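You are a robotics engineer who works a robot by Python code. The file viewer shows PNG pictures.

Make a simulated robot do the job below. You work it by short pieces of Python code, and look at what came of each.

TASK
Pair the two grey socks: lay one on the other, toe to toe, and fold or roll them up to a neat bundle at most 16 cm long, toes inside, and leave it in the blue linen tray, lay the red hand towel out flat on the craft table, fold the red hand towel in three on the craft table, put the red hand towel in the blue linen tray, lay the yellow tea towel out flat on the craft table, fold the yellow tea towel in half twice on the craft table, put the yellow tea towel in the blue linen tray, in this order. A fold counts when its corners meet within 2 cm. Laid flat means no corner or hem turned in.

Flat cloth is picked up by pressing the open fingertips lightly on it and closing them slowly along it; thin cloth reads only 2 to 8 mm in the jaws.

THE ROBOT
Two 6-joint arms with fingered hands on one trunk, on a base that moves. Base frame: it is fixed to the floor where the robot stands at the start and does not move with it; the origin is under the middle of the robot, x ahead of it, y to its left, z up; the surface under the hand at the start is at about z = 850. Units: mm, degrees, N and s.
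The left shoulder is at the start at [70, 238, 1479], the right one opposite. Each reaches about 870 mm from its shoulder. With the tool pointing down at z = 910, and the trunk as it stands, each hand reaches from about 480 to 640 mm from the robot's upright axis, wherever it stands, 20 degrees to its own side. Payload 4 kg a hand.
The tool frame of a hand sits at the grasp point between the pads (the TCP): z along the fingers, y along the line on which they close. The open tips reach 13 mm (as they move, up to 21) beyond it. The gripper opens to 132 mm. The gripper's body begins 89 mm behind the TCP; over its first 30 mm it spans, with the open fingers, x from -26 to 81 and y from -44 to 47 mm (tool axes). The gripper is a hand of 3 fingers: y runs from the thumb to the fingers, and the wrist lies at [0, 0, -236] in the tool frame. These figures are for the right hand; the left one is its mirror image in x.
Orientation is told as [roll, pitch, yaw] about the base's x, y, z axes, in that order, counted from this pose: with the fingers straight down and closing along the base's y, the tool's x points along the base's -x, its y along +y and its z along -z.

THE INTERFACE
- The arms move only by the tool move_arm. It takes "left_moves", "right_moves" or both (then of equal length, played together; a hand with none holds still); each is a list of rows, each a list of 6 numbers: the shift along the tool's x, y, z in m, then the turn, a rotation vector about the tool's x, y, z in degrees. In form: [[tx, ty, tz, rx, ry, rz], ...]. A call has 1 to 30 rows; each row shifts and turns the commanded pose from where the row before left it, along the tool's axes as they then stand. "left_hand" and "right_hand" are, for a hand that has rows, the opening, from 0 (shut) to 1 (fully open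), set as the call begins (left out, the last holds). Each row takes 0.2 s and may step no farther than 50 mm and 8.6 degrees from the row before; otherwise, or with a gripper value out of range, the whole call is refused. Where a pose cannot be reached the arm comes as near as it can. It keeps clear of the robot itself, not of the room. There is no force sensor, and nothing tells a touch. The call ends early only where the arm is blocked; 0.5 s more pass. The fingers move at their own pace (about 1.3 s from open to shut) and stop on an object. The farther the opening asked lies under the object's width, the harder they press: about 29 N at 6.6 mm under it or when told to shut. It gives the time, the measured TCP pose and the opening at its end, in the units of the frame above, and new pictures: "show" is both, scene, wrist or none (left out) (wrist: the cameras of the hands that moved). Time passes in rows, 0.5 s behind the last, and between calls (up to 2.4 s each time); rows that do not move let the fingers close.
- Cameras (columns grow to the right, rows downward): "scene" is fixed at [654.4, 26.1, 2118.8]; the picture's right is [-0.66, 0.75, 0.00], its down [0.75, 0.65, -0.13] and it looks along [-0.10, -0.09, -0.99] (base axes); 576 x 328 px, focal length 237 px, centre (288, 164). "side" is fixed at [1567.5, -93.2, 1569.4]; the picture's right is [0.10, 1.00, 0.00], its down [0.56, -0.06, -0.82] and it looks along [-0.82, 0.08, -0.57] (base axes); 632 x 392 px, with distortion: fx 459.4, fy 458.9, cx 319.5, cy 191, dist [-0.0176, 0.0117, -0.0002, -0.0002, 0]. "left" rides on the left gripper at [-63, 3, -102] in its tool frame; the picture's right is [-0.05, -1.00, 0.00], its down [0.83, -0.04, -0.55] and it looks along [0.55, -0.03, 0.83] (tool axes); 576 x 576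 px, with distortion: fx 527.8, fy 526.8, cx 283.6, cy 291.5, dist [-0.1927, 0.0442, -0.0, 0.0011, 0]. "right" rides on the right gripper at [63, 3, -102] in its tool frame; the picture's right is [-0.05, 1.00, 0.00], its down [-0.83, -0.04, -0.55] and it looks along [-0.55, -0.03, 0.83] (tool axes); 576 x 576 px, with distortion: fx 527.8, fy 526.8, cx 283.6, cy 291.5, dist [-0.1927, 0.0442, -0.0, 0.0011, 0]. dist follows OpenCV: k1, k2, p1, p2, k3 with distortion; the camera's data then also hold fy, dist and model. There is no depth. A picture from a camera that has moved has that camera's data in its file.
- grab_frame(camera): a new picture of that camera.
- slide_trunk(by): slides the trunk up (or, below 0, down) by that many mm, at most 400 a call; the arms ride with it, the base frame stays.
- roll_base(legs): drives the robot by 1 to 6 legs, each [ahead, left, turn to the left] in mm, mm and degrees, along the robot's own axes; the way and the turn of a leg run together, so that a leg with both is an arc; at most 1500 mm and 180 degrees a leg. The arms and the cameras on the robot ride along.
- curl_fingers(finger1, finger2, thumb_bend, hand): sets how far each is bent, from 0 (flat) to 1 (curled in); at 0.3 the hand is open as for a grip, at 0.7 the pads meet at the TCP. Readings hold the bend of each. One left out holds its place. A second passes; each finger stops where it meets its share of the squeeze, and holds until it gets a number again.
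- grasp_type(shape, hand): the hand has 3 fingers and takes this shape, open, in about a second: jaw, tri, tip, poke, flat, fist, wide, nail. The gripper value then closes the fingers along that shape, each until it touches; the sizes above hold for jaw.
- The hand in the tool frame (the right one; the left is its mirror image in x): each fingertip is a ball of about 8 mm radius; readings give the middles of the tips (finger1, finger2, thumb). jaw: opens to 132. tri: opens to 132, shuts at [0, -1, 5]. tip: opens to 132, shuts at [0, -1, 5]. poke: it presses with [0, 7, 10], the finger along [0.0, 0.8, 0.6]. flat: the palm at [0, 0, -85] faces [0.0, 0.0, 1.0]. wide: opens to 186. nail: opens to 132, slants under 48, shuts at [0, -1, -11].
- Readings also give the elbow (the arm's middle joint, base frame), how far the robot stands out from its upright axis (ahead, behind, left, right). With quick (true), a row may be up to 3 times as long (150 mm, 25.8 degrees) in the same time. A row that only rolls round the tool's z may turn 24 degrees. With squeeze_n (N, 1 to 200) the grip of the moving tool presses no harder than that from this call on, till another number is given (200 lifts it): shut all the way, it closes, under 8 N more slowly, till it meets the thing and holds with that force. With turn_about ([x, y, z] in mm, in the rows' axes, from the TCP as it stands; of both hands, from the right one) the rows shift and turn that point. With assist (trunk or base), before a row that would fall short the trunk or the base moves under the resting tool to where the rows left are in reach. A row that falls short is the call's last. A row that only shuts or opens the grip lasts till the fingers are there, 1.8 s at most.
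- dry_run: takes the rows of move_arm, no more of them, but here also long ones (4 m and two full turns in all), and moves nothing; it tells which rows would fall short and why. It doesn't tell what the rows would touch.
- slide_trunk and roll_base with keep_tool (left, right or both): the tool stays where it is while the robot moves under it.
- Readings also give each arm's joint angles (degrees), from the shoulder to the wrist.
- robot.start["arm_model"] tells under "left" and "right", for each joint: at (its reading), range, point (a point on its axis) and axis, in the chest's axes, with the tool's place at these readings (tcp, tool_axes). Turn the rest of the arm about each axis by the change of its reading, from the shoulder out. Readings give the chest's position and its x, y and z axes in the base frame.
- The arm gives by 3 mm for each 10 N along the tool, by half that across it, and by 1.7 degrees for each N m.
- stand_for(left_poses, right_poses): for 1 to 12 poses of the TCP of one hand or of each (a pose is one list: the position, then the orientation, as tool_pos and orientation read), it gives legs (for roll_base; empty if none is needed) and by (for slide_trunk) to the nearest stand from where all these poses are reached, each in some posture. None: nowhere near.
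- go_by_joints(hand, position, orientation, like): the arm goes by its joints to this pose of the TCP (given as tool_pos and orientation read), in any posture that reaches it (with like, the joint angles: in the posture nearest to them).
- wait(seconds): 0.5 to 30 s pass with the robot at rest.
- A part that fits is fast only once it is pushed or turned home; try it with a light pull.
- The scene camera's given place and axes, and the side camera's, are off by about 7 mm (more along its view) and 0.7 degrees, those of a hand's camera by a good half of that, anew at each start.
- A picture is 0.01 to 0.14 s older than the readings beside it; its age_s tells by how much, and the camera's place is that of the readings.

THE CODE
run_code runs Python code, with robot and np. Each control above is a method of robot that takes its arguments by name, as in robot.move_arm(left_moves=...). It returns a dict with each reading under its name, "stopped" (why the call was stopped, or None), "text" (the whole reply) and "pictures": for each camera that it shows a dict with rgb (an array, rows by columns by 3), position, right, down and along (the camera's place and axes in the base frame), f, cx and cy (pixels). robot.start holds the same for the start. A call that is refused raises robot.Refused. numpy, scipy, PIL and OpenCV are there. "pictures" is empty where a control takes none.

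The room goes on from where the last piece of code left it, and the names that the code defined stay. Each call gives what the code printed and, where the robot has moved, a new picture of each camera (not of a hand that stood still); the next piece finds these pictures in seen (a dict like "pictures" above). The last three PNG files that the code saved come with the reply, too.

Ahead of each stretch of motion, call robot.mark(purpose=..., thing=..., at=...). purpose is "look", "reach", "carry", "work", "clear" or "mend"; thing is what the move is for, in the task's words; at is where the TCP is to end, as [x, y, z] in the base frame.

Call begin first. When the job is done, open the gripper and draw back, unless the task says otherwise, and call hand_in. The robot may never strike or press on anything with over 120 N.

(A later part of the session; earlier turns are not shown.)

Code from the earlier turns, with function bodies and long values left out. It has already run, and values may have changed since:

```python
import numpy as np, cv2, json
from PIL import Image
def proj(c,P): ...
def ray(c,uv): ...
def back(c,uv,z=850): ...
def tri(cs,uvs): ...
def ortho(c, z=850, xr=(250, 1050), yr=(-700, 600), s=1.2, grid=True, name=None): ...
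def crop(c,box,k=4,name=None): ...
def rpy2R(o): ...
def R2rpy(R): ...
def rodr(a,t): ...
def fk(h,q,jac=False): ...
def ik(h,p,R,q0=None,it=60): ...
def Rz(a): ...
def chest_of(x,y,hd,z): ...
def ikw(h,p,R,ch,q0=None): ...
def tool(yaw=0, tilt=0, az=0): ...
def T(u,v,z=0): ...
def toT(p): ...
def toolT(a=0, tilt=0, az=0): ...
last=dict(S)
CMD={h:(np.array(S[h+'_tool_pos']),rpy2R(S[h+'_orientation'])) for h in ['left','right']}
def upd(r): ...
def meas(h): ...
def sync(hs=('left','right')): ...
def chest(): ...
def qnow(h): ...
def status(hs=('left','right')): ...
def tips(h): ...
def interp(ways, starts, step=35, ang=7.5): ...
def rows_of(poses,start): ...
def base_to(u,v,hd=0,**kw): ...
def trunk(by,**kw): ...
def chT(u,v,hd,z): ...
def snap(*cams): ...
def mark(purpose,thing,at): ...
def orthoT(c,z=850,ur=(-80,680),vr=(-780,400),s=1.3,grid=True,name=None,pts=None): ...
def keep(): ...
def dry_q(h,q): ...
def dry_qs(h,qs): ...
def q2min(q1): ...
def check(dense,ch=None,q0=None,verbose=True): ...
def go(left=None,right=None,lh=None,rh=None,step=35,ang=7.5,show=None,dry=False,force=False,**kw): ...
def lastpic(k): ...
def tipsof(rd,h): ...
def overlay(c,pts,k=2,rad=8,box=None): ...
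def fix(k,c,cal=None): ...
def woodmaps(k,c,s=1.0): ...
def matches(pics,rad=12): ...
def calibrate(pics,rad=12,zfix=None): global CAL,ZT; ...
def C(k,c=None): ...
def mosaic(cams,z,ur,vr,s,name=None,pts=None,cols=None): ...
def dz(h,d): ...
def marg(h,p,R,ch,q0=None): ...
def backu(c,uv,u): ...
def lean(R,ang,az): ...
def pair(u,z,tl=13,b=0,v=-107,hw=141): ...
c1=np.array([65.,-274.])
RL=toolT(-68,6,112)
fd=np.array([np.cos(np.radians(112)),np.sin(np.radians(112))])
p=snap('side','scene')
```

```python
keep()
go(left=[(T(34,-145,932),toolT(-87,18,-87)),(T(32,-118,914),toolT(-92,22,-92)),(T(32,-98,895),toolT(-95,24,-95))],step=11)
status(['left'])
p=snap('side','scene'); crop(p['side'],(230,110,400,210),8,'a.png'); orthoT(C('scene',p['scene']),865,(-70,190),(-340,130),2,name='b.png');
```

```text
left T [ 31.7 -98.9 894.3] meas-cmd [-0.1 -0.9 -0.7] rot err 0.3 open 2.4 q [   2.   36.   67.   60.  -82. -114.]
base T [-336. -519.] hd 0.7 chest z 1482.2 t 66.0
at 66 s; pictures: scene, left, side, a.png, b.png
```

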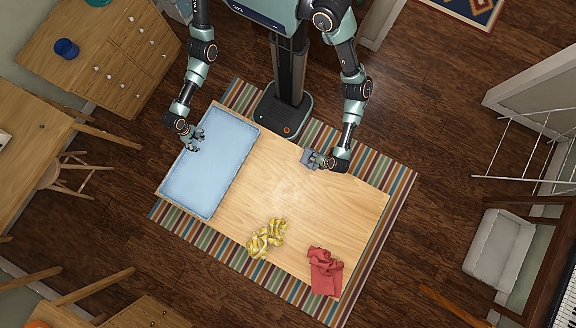

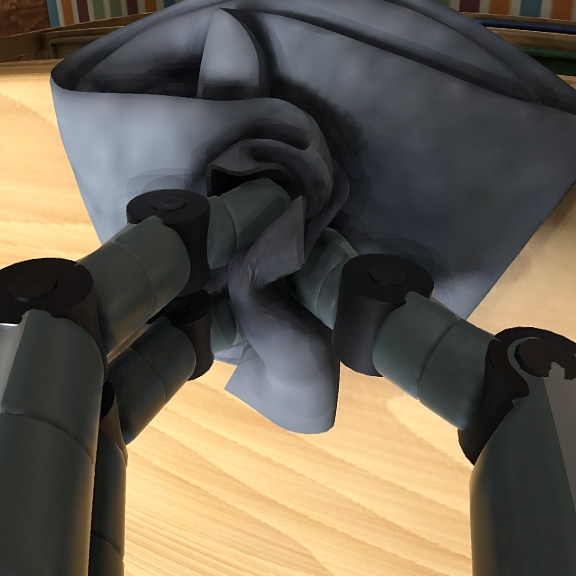

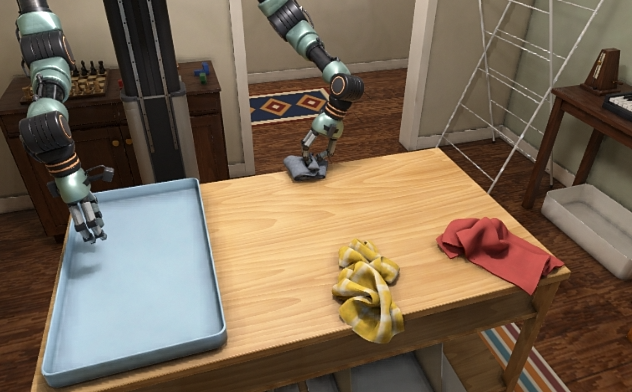

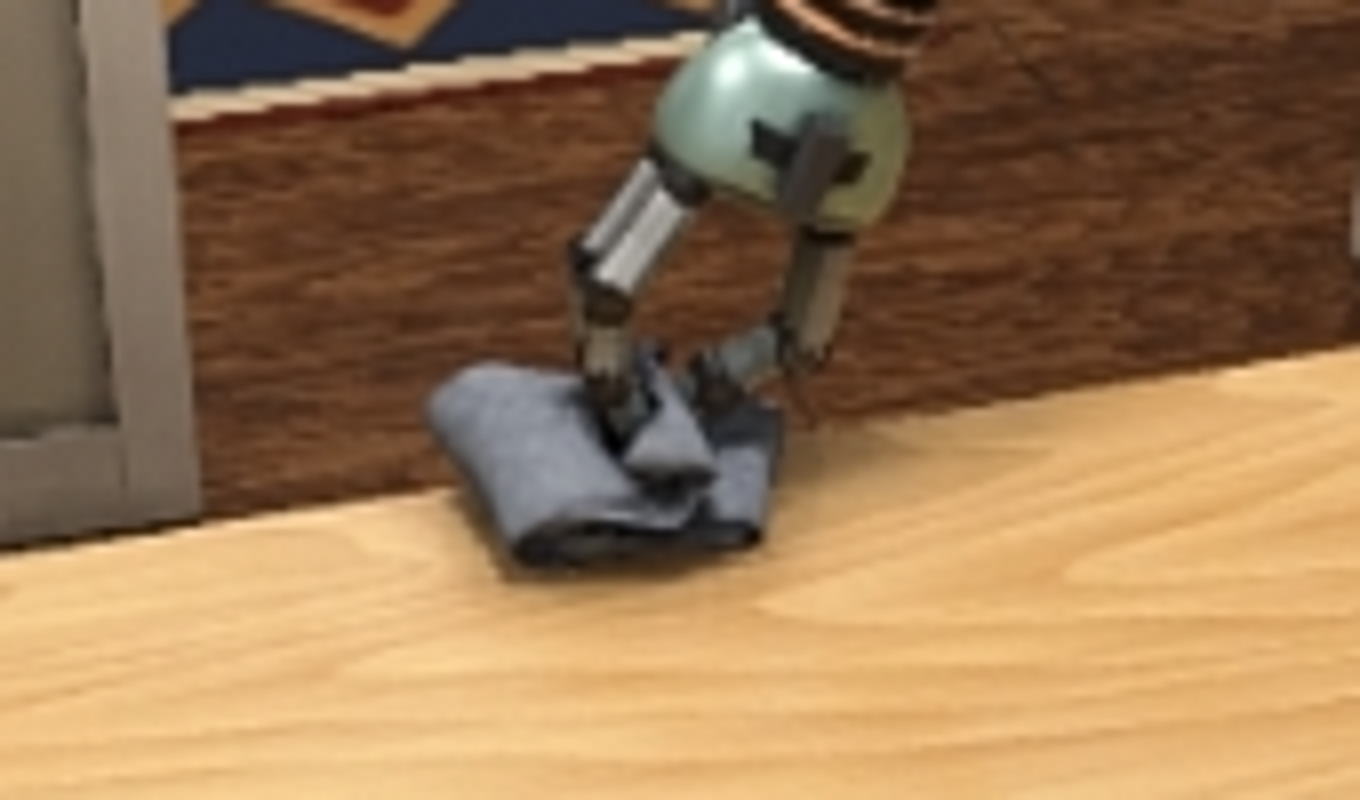

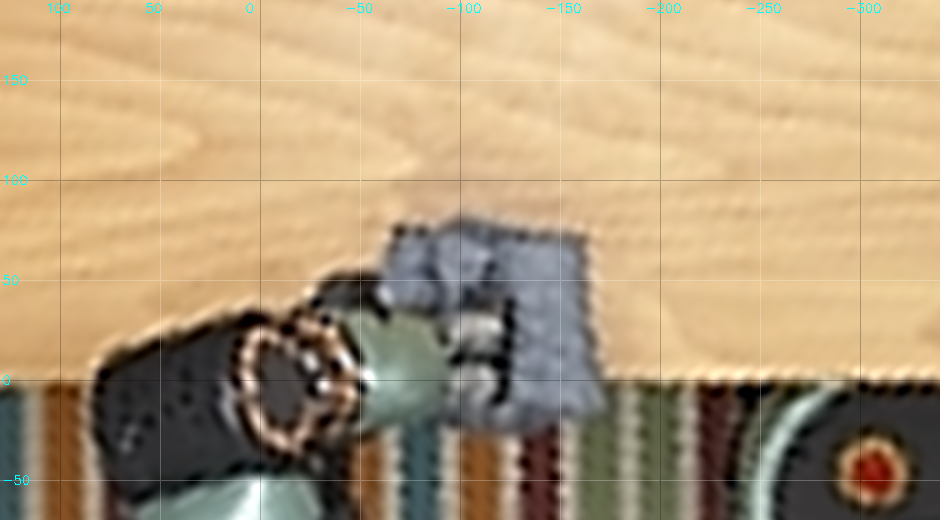

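```python
keep()
mark('clear','sock bundle',T(30,-105,960))
go(left=[(T(32,-94,898),toolT(-95,22,-95)),(T(32,-80,906),toolT(-95,14,-95)),(T(32,-78,925),toolT(-90,8,-95)),(T(34,-95,960),toolT(-45))],step=[3,6,12,25],lh=0.33,ang=8.5)
status(['left'])
p=snap('side','scene','left'); crop(p['side'],(250,130,370,210),10,'a.png'); mosaic([C('scene',p['scene']),C('left',p['left'])],875,(-70,130),(-220,0),4,name='b.png');
```

```text
left T [ 34.9 -95.9 959.1] meas-cmd [ 1.  -0.7 -0.9] rot err 0.3 open 42.0 q [ -7.  36.  98.  36. -90. -41.]
base T [-336. -519.] hd 0.7 chest z 1482.2 t 69.1
at 69 s; pictures: scene, left, side, a.png, b.png
```

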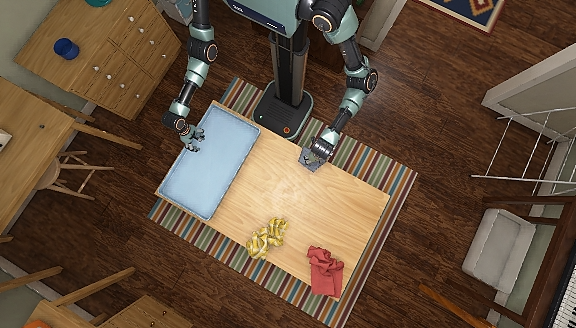

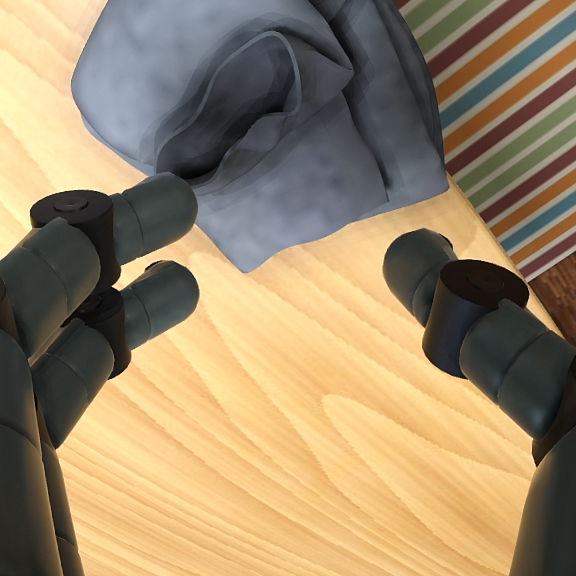

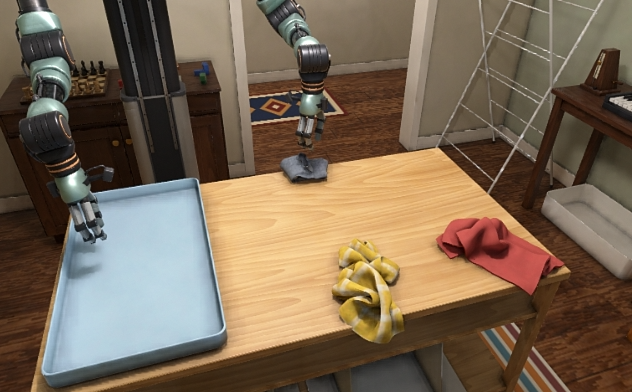

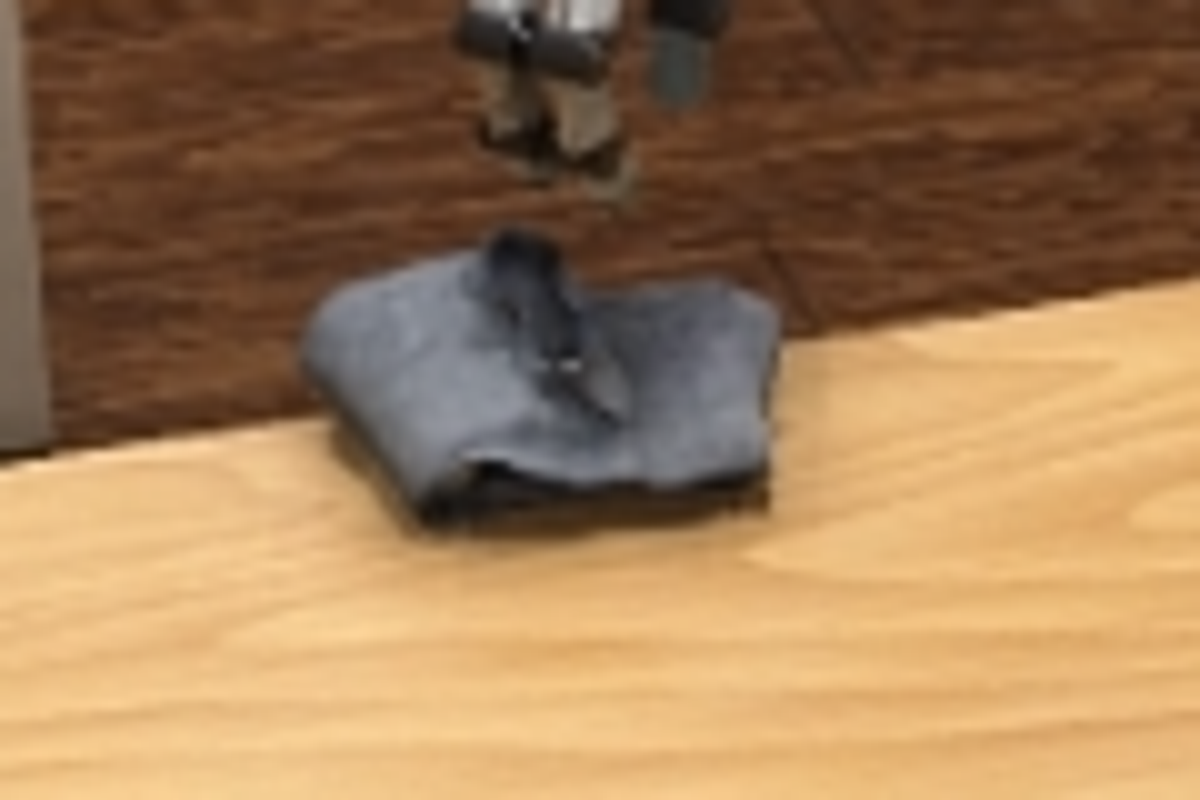

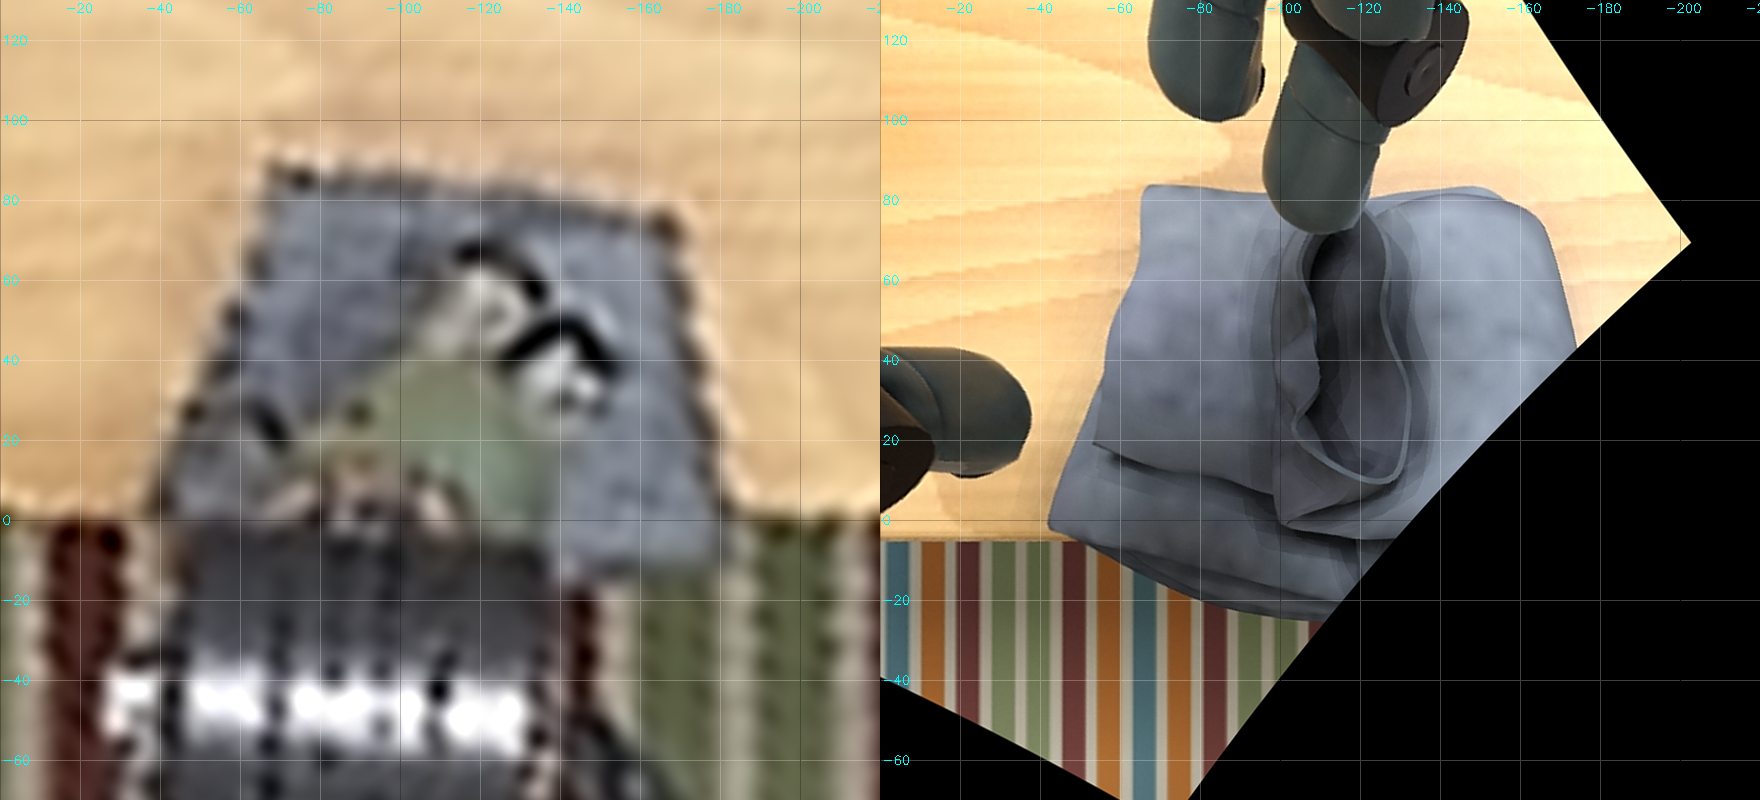

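```python
keep()
cl,cs=C('left',p['left']),C('side',p['side'])
def epi(ca,uv,cb,zs=(860,870,880,890,900,910)):
    return [(z,toT(back(ca,uv,z))[0][:2].round(0).tolist(),proj(cb,back(ca,uv,z))[0].round(1).tolist()) for z in zs]
im=np.array(crop(p['side'],(270,140,340,195),16))
for uv,col in [((275,33),(255,0,0)),((160,175),(0,255,0)),((352,70),(0,255,255)),((247,272),(255,255,0)),((200,90),(255,0,255)),((72,85),(0,0,255))]:
    e=epi(cl,uv,cs); print(uv,e)
    for z,_,q in e: cv2.circle(im,(int((q[0]+.5-270)*16),int((q[1]+.5-140)*16)),3 if z!=880 else 7,col,1)
Image.fromarray(im).save('a.png')
```

```text
(275, 33) [(860, [12.0, -127.0], [300.3, 168.1]), (870, [11.0, -127.0], [299.9, 165.1]), (880, [10.0, -128.0], [299.5, 162.1]), (890, [9.0, -129.0], [299.1, 159.1]), (900, [8.0, -130.0], [298.6, 156.0]), (910, [7.0, -131.0], [298.2, 152.9])]
(160, 175) [(860, [83.0, -117.0], [309.9, 180.2]), (870, [79.0, -119.0], [309.0, 176.5]), (880, [75.0, -120.0], [308.1, 172.8]), (890, [70.0, -121.0], [307.3, 169.0]), (900, [66.0, -122.0], [306.4, 165.3]), (910, [61.0, -124.0], [305.5, 161.6])]
(352, 70) [(860, [-1.0, -98.0], [308.4, 164.6]), (870, [-1.0, -100.0], [307.6, 161.8]), (880, [-1.0, -102.0], [306.9, 159.0]), (890, [-1.0, -104.0], [306.1, 156.2]), (900, [-2.0, -107.0], [305.3, 153.3]), (910, [-2.0, -109.0], [304.5, 150.4])]
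(247, 272) [(860, [89.0, -60.0], [329.7, 178.1]), (870, [85.0, -64.0], [327.9, 174.6]), (880, [80.0, -68.0], [326.1, 171.0]), (890, [75.0, -72.0], [324.2, 167.4]), (900, [70.0, -76.0], [322.4, 163.8]), (910, [66.0, -80.0], [320.6, 160.1])]
(200, 90) [(860, [47.0, -130.0], [302.2, 174.2]), (870, [44.0, -131.0], [301.7, 170.9]), (880, [41.0, -131.0], [301.2, 167.5]), (890, [39.0, -132.0], [300.7, 164.2]), (900, [36.0, -133.0], [300.2, 160.8]), (910, [34.0, -133.0], [299.7, 157.4])]
(72, 85) [(860, [81.0, -166.0], [293.0, 182.3]), (870, [77.0, -165.0], [293.0, 178.5]), (880, [72.0, -164.0], [292.9, 174.7]), (890, [68.0, -163.0], [292.8, 170.8]), (900, [64.0, -162.0], [292.8, 167.0]), (910, [59.0, -160.0], [292.7, 163.1])]
at 69 s; pictures: a.png
```

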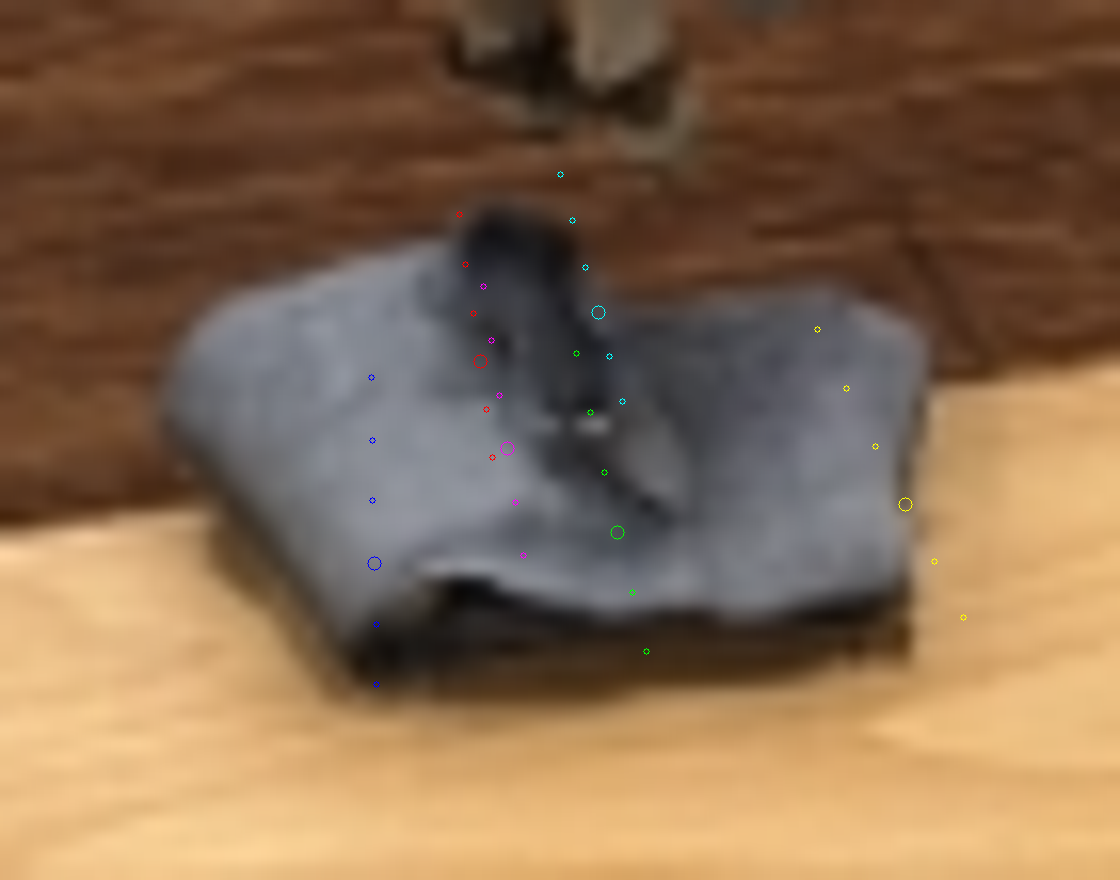

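```python
mark('work','cuff of the sock bundle',T(33,-70,893))
go(left=[(T(33,-150,935),toolT(-5)),(T(33,-156,911),toolT(0))],lh=0.17,step=[30,12],ang=8.5)
go(left=[(T(33,-135,906),toolT(0)),(T(33,-112,902),toolT(0)),(T(33,-88,895),toolT(0)),(T(33,-72,894),toolT(0)),(T(33,-70,915),toolT(0)),(T(32,-100,955),toolT(0,12,-90))],step=[10,10,10,10,15,25])
status(['left'])
p=snap('side','scene','left'); crop(p['side'],(250,130,370,210),10,'a.png'); mosaic([C('scene',p['scene']),C('left',p['left'])],875,(-70,130),(-220,0),4,name='b.png');
```

```text
left T [  33.1 -101.2  955.7] meas-cmd [ 1.4 -0.9  0.7] rot err 0.3 open 23.5 q [ -7.  42.  92.  54. -84.  -1.]
base T [-336. -519.] hd 0.7 chest z 1482.2 t 75.4
at 75 s; pictures: scene, left, side, a.png, b.png
```

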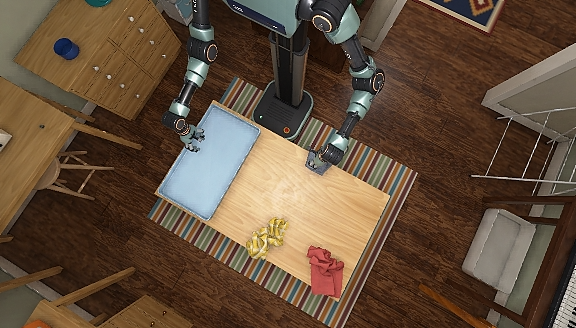

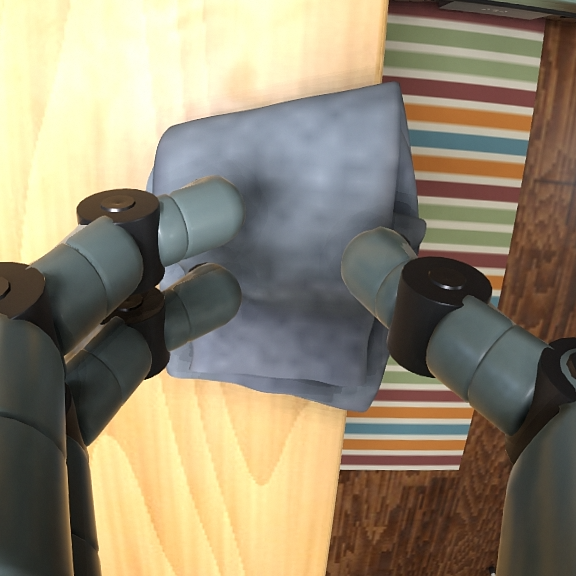

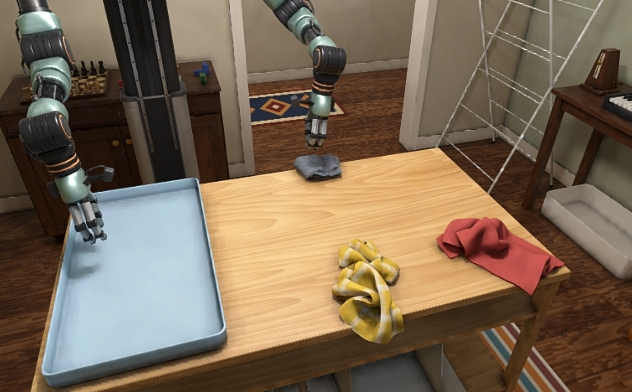

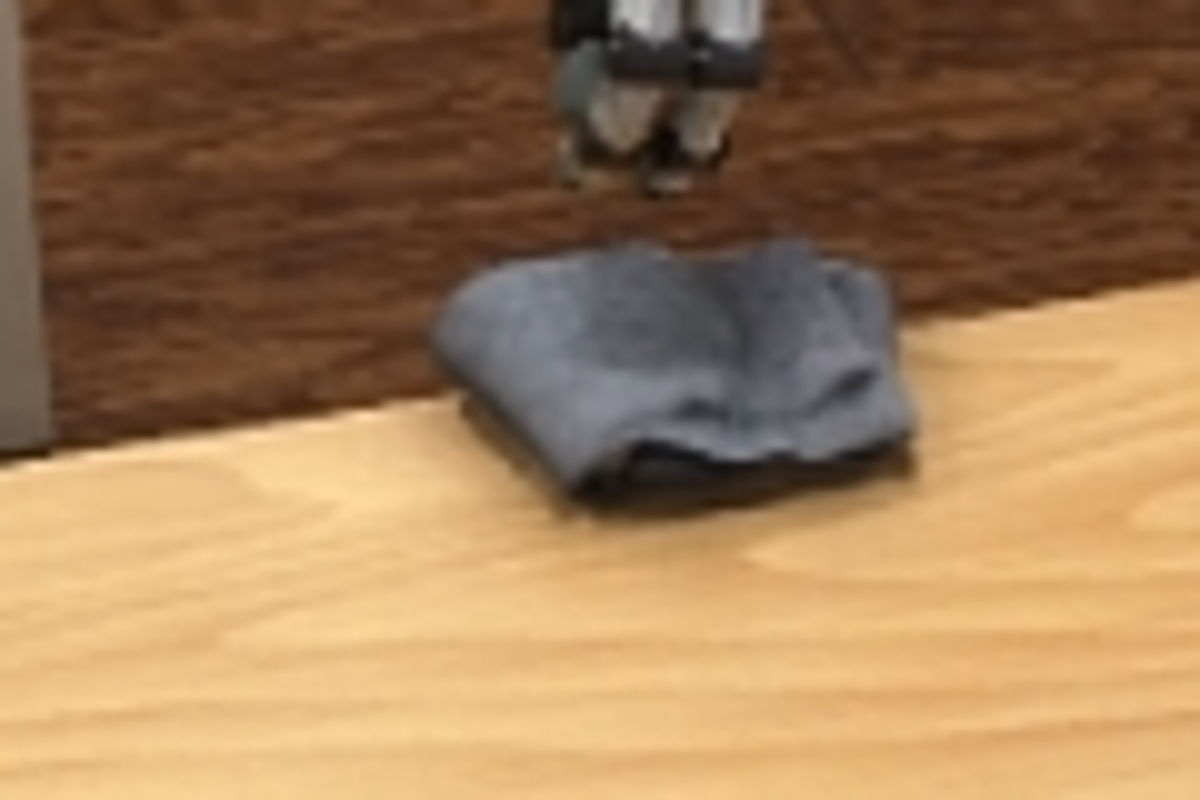

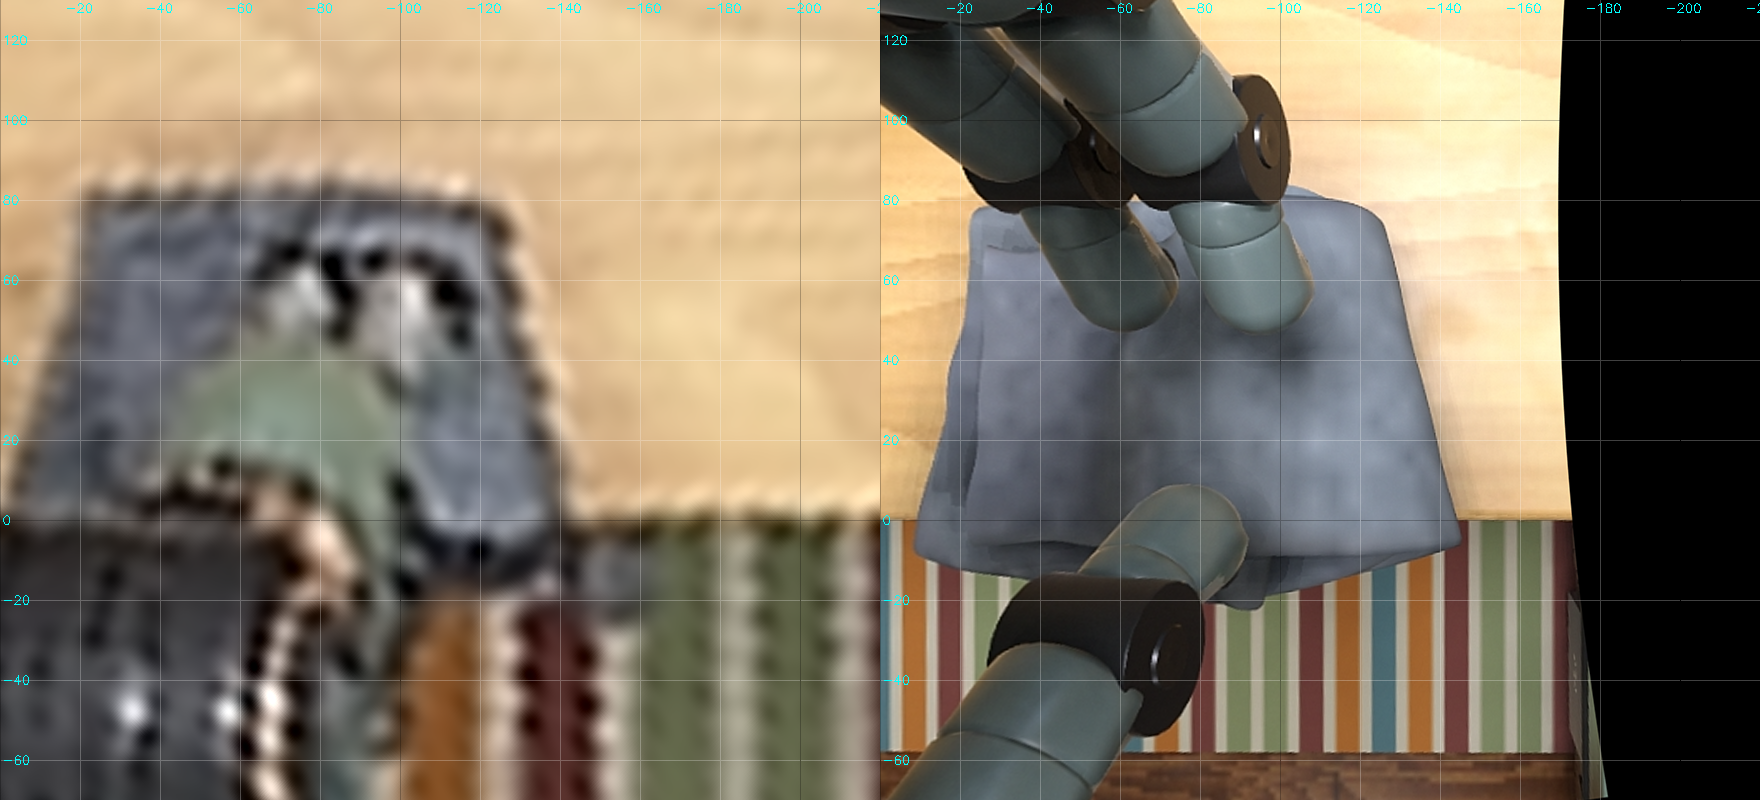

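```python
keep()
mark('reach','sock bundle',T(30,-78,865))
RL=lean(toolT(0,12,-90),2.5,0)
go(left=[(T(30,-88,935),RL),(T(30,-80,915),RL),(T(30,-78,880),RL),(T(30,-78,864.5),RL)],lh=1,step=[8,8,18,8])
print(toT(tips('left')).round(1))
go(left=[dz('left',0)],lh=85/131,squeeze_n=10)
go(left=[dz('left',0)],lh=62/131)
status(['left']);print(toT(tips('left')).round(1))
```

```text
[[103.3 -92.2 864.1]
 [103.4 -69.5 859.2]
 [-46.6 -81.3 855.3]]
left T [ 28.7 -80.6 863.9] meas-cmd [-0.7 -2.8 -0.6] rot err 0.4 open 57.9 q [ -4.  34.  73.  49. -72. -15.]
base T [-336. -519.] hd 0.7 chest z 1482.5 t 79.6
[[ 61.9 -92.9 864.2]
 [ 63.7 -69.5 858.3]
 [-10.9 -81.6 858.9]]
at 80 s; pictures: scene, left, side
```

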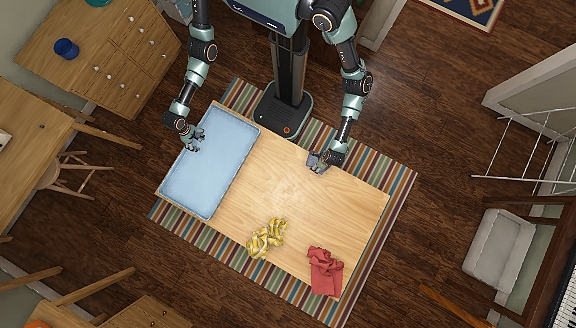

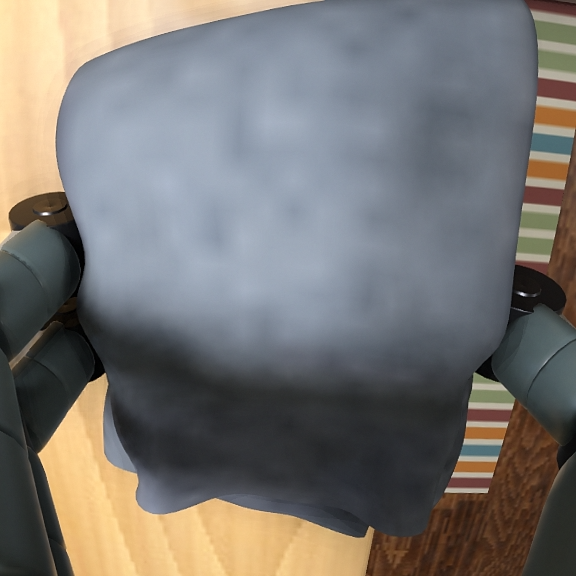

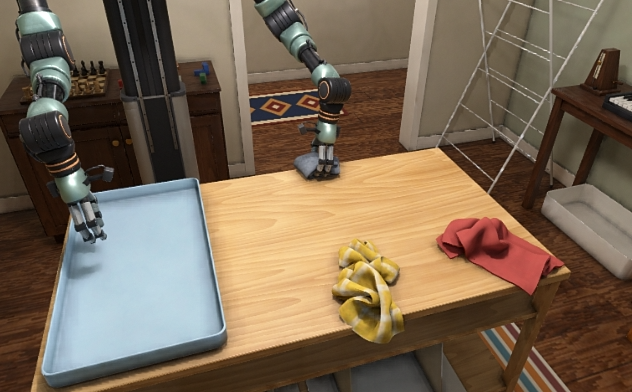

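```python
keep()
mark('carry','sock bundle',T(485,-505,880))
go(left=[(T(34,-78,874),RL),(T(70,-82,905),toolT(0,12,-90))],step=[5,12])
p=snap('side','scene','left'); crop(p['side'],(260,120,380,200),10,'a.png'); status(['left'])
```

```text
left T [ 70.6 -81.2 903.6] meas-cmd [ 0.5  0.9 -1.4] rot err 0.2 open 43.2 q [  4.  33.  72.  45. -82. -12.]
base T [-336. -519.] hd 0.7 chest z 1482.9 t 81.5
at 82 s; pictures: scene, left, side, a.png
```

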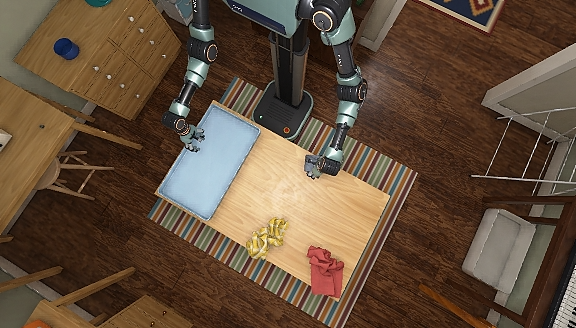

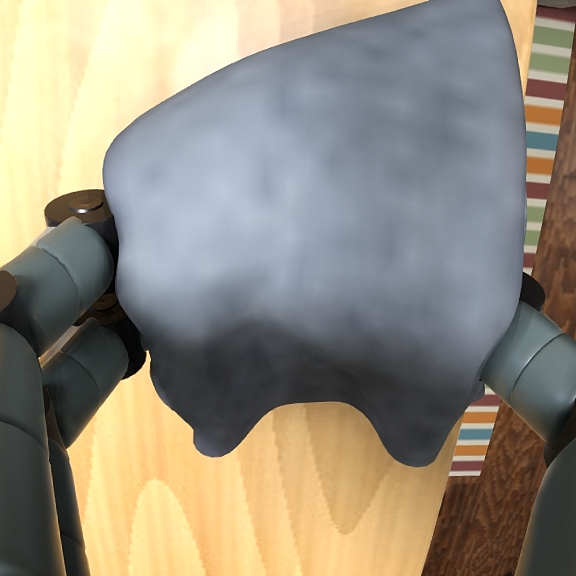

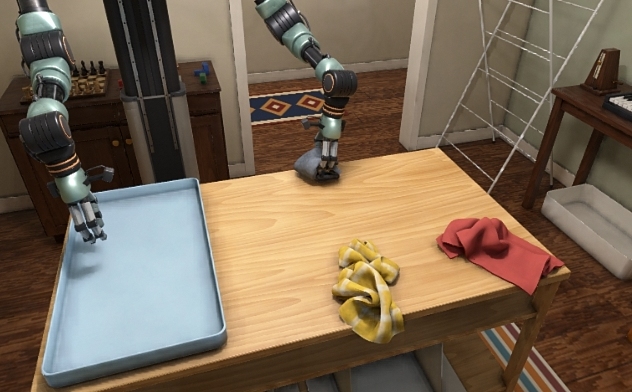

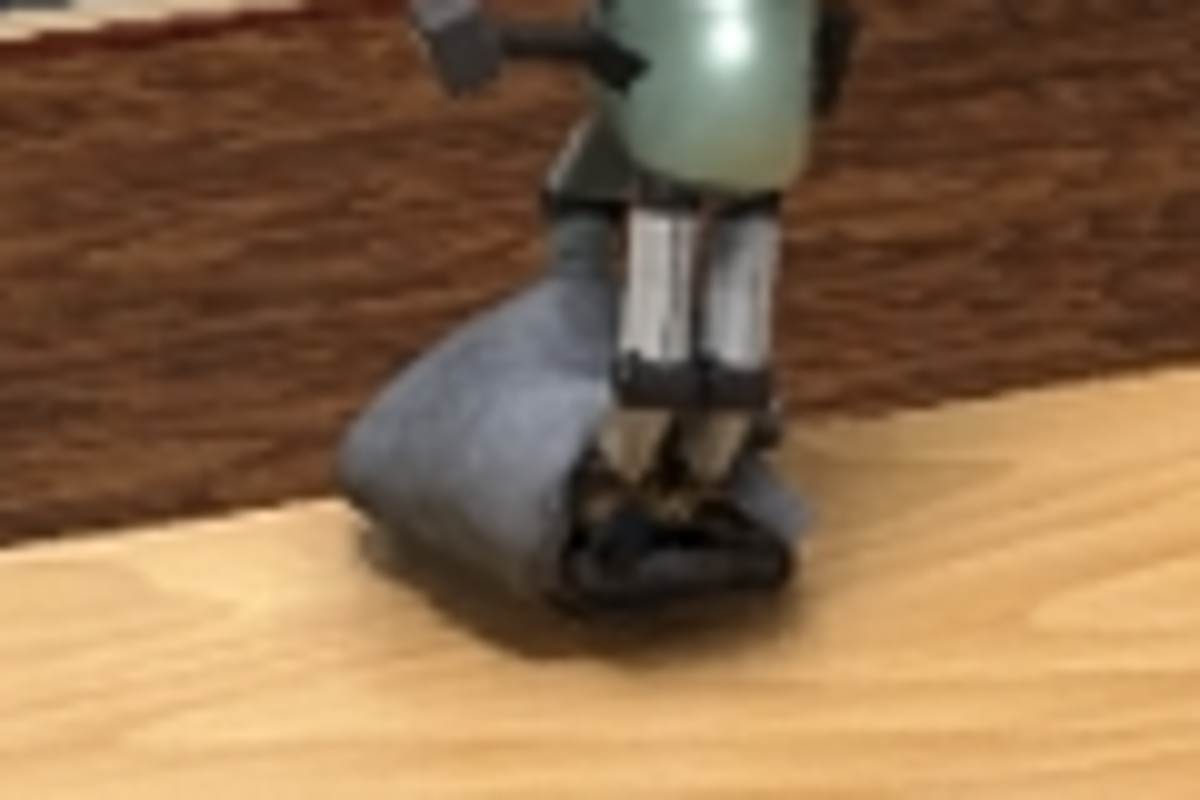

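```python
keep()
p2=snap('side','left','scene')
print(toT(backu(C('side',p2['side']),(320,181),108)))
crop(p2['side'],(260,120,380,200),10,'a.png')
print(np.abs(p2['left']['rgb'].astype(int)-p['left']['rgb']).mean())
print(last['left_fingertips'],last['left_bend'])
ch=chT(-280,-700,0,1330)
for z in (1482,1400,1350,1300):
    ch=chT(-280,-700,0,z); print(z,marg('left',T(480,-505,872),toolT(90,27,0),ch),marg('left',T(460,-505,960),toolT(90,27,0),ch))
```

```text
[[108.         -94.7966022  868.24245952]]
7.760242854616769
[[-12.8, 25.0, 4.7], [11.5, 26.1, 5.1], [0.3, -35.5, 4.4]] [0.59, 0.59, 0.54]
1482 {'e': 68.2, 'body': 16.6, 'q': [54.0, -3.0, 2.0, -5.0, -29.0, 96.0]} {'e': 4.5, 'body': 16.0, 'q': [55.0, -4.0, 12.0, -5.0, -40.0, 96.0]}
1400 {'e': 24.2, 'body': 15.2, 'q': [50.0, -4.0, 23.0, -5.0, -46.0, 95.0]} {'e': 0.1, 'body': 13.0, 'q': [44.0, -5.0, 47.0, -5.0, -65.0, 93.0]}
1350 {'e': 1.0, 'body': 17.0, 'q': [61.0, -4.0, 9.0, -5.0, -43.0, 96.0]} {'e': 0.1, 'body': 12.8, 'q': [45.0, -5.0, 56.0, -5.0, -74.0, 93.0]}
1300 {'e': 0.0, 'body': 14.8, 'q': [51.0, -4.0, 38.0, -4.0, -62.0, 94.0]} {'e': 0.1, 'body': 13.0, 'q': [46.0, -5.0, 62.0, -5.0, -81.0, 92.0]}
at 82 s; pictures: a.png
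```

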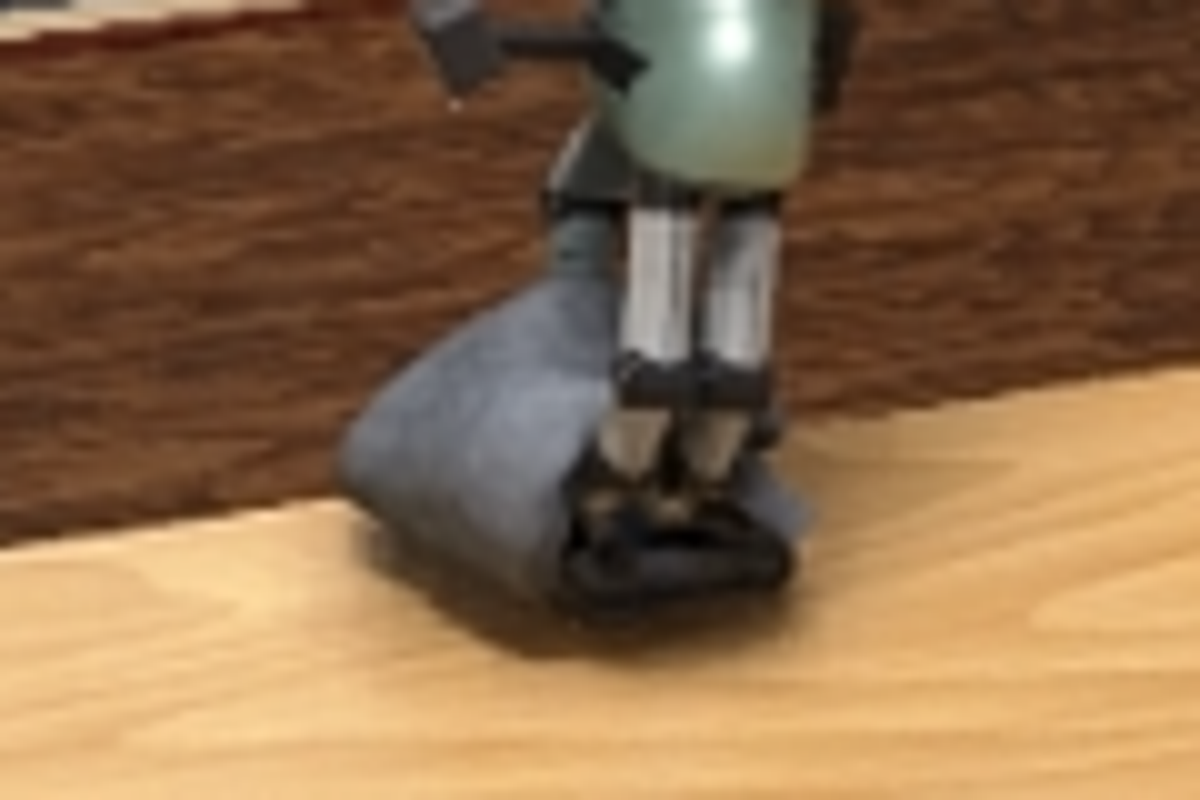

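```python
go(left=[(T(110,-140,940),toolT(25,12,-65)),(T(215,-300,950),toolT(90,12,0))],step=25,ang=6)
base_to(-284,-715,0); status()
p=snap('side'); crop(p['side'],(80,100,260,260),6,'a.png');
```

```text
left T [ 272.9 -505.   949.5] meas-cmd [0. 0. 0.] rot err 0.0 open 61.5 q [ 16.  -3.  79.  -3. -83.  90.]
right T [ 301.8 -857.   930.7] meas-cmd [0. 0. 0.] rot err 0.0 open 41.4 q [ 29.  -7.  57.   3. -79.   2.]
base T [-286. -716.] hd -0.3 chest z 1483.7 t 87.7
at 88 s; pictures: scene, right, left, side, a.png
```

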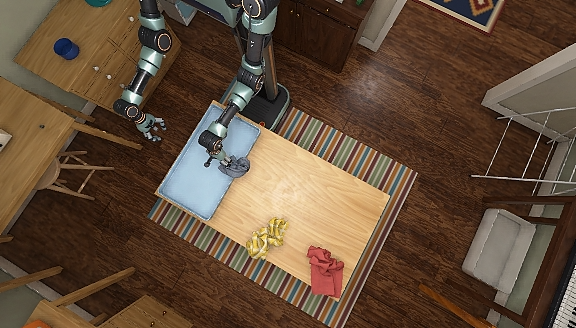

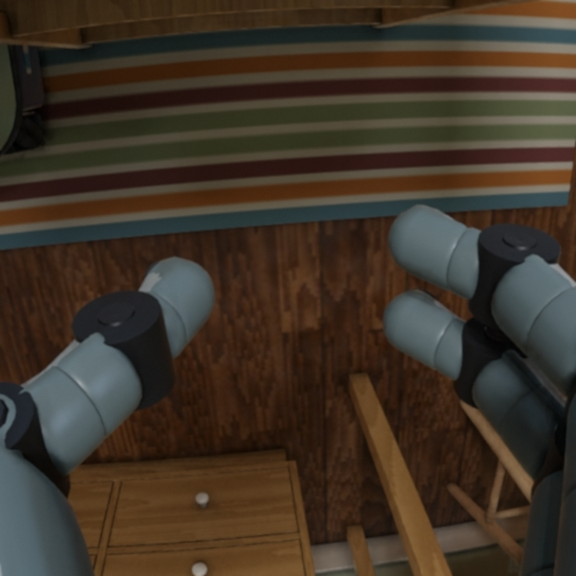

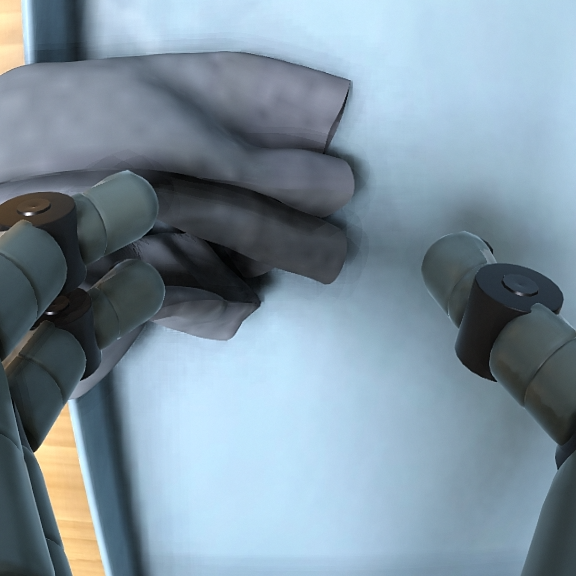

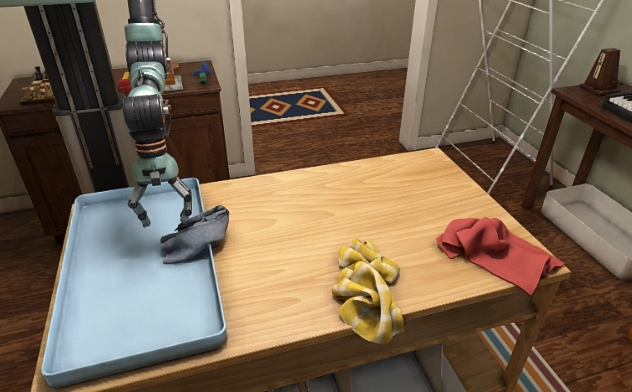

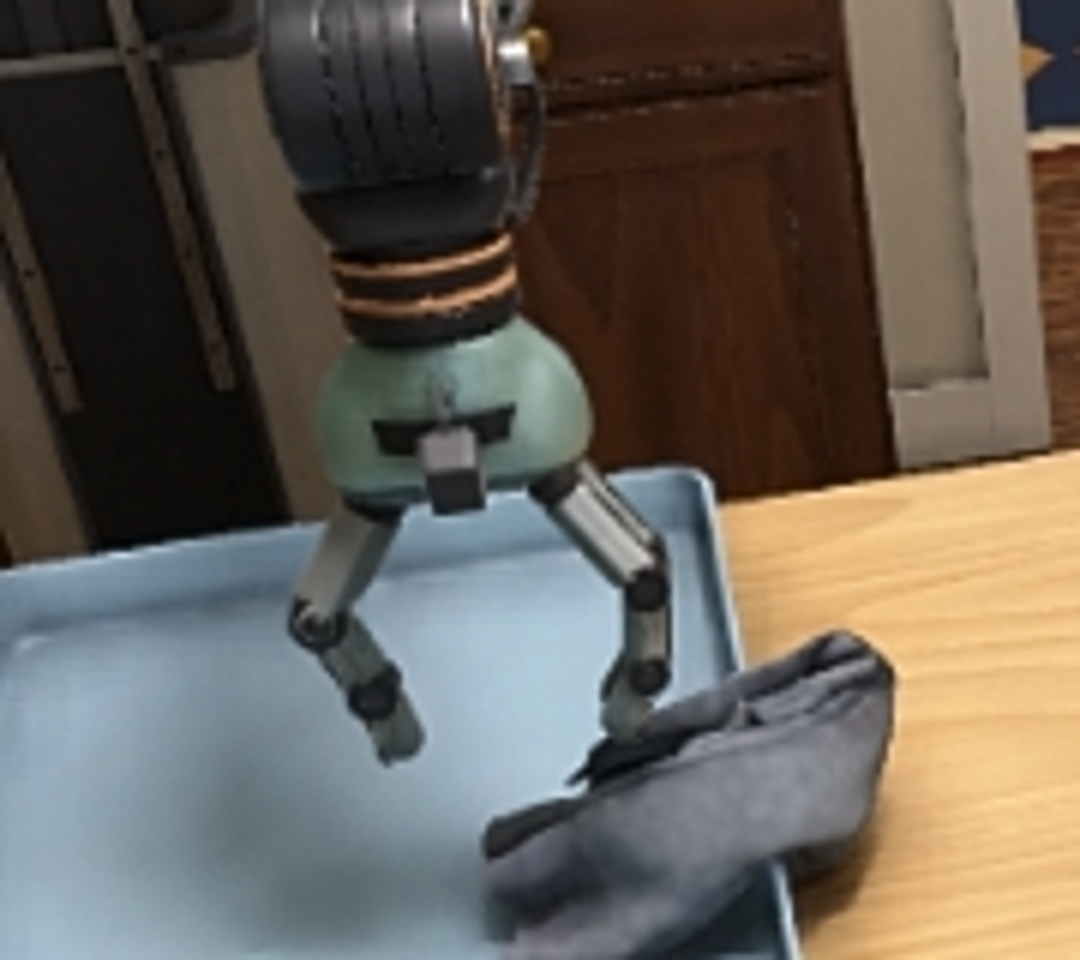

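```python
keep()
def avg(cam,n=4):
    ps=[robot.grab_frame(camera=cam)['pictures'][cam] for i in range(n)]
    c=dict(ps[0]); c['rgb']=np.mean([q['rgb'] for q in ps],0).round().astype(np.uint8); return fix(cam,c)
cs,cc,cl=avg('side'),avg('scene'),avg('left')
crop(cs,(145,190,245,280),12,'a.png')
mosaic([cc,cs,cl],875,(180,420),(-560,-320),2.6,name='b.png')
im=cv2.resize(np.clip((cl['rgb'][20:420,0:420]/255.)**0.7*255,0,255).astype(np.uint8),None,fx=2.5,fy=2.5,interpolation=cv2.INTER_CUBIC); Image.fromarray(im).save('c.png')
```

```text
at 88 s; pictures: a.png, b.png, c.png
```

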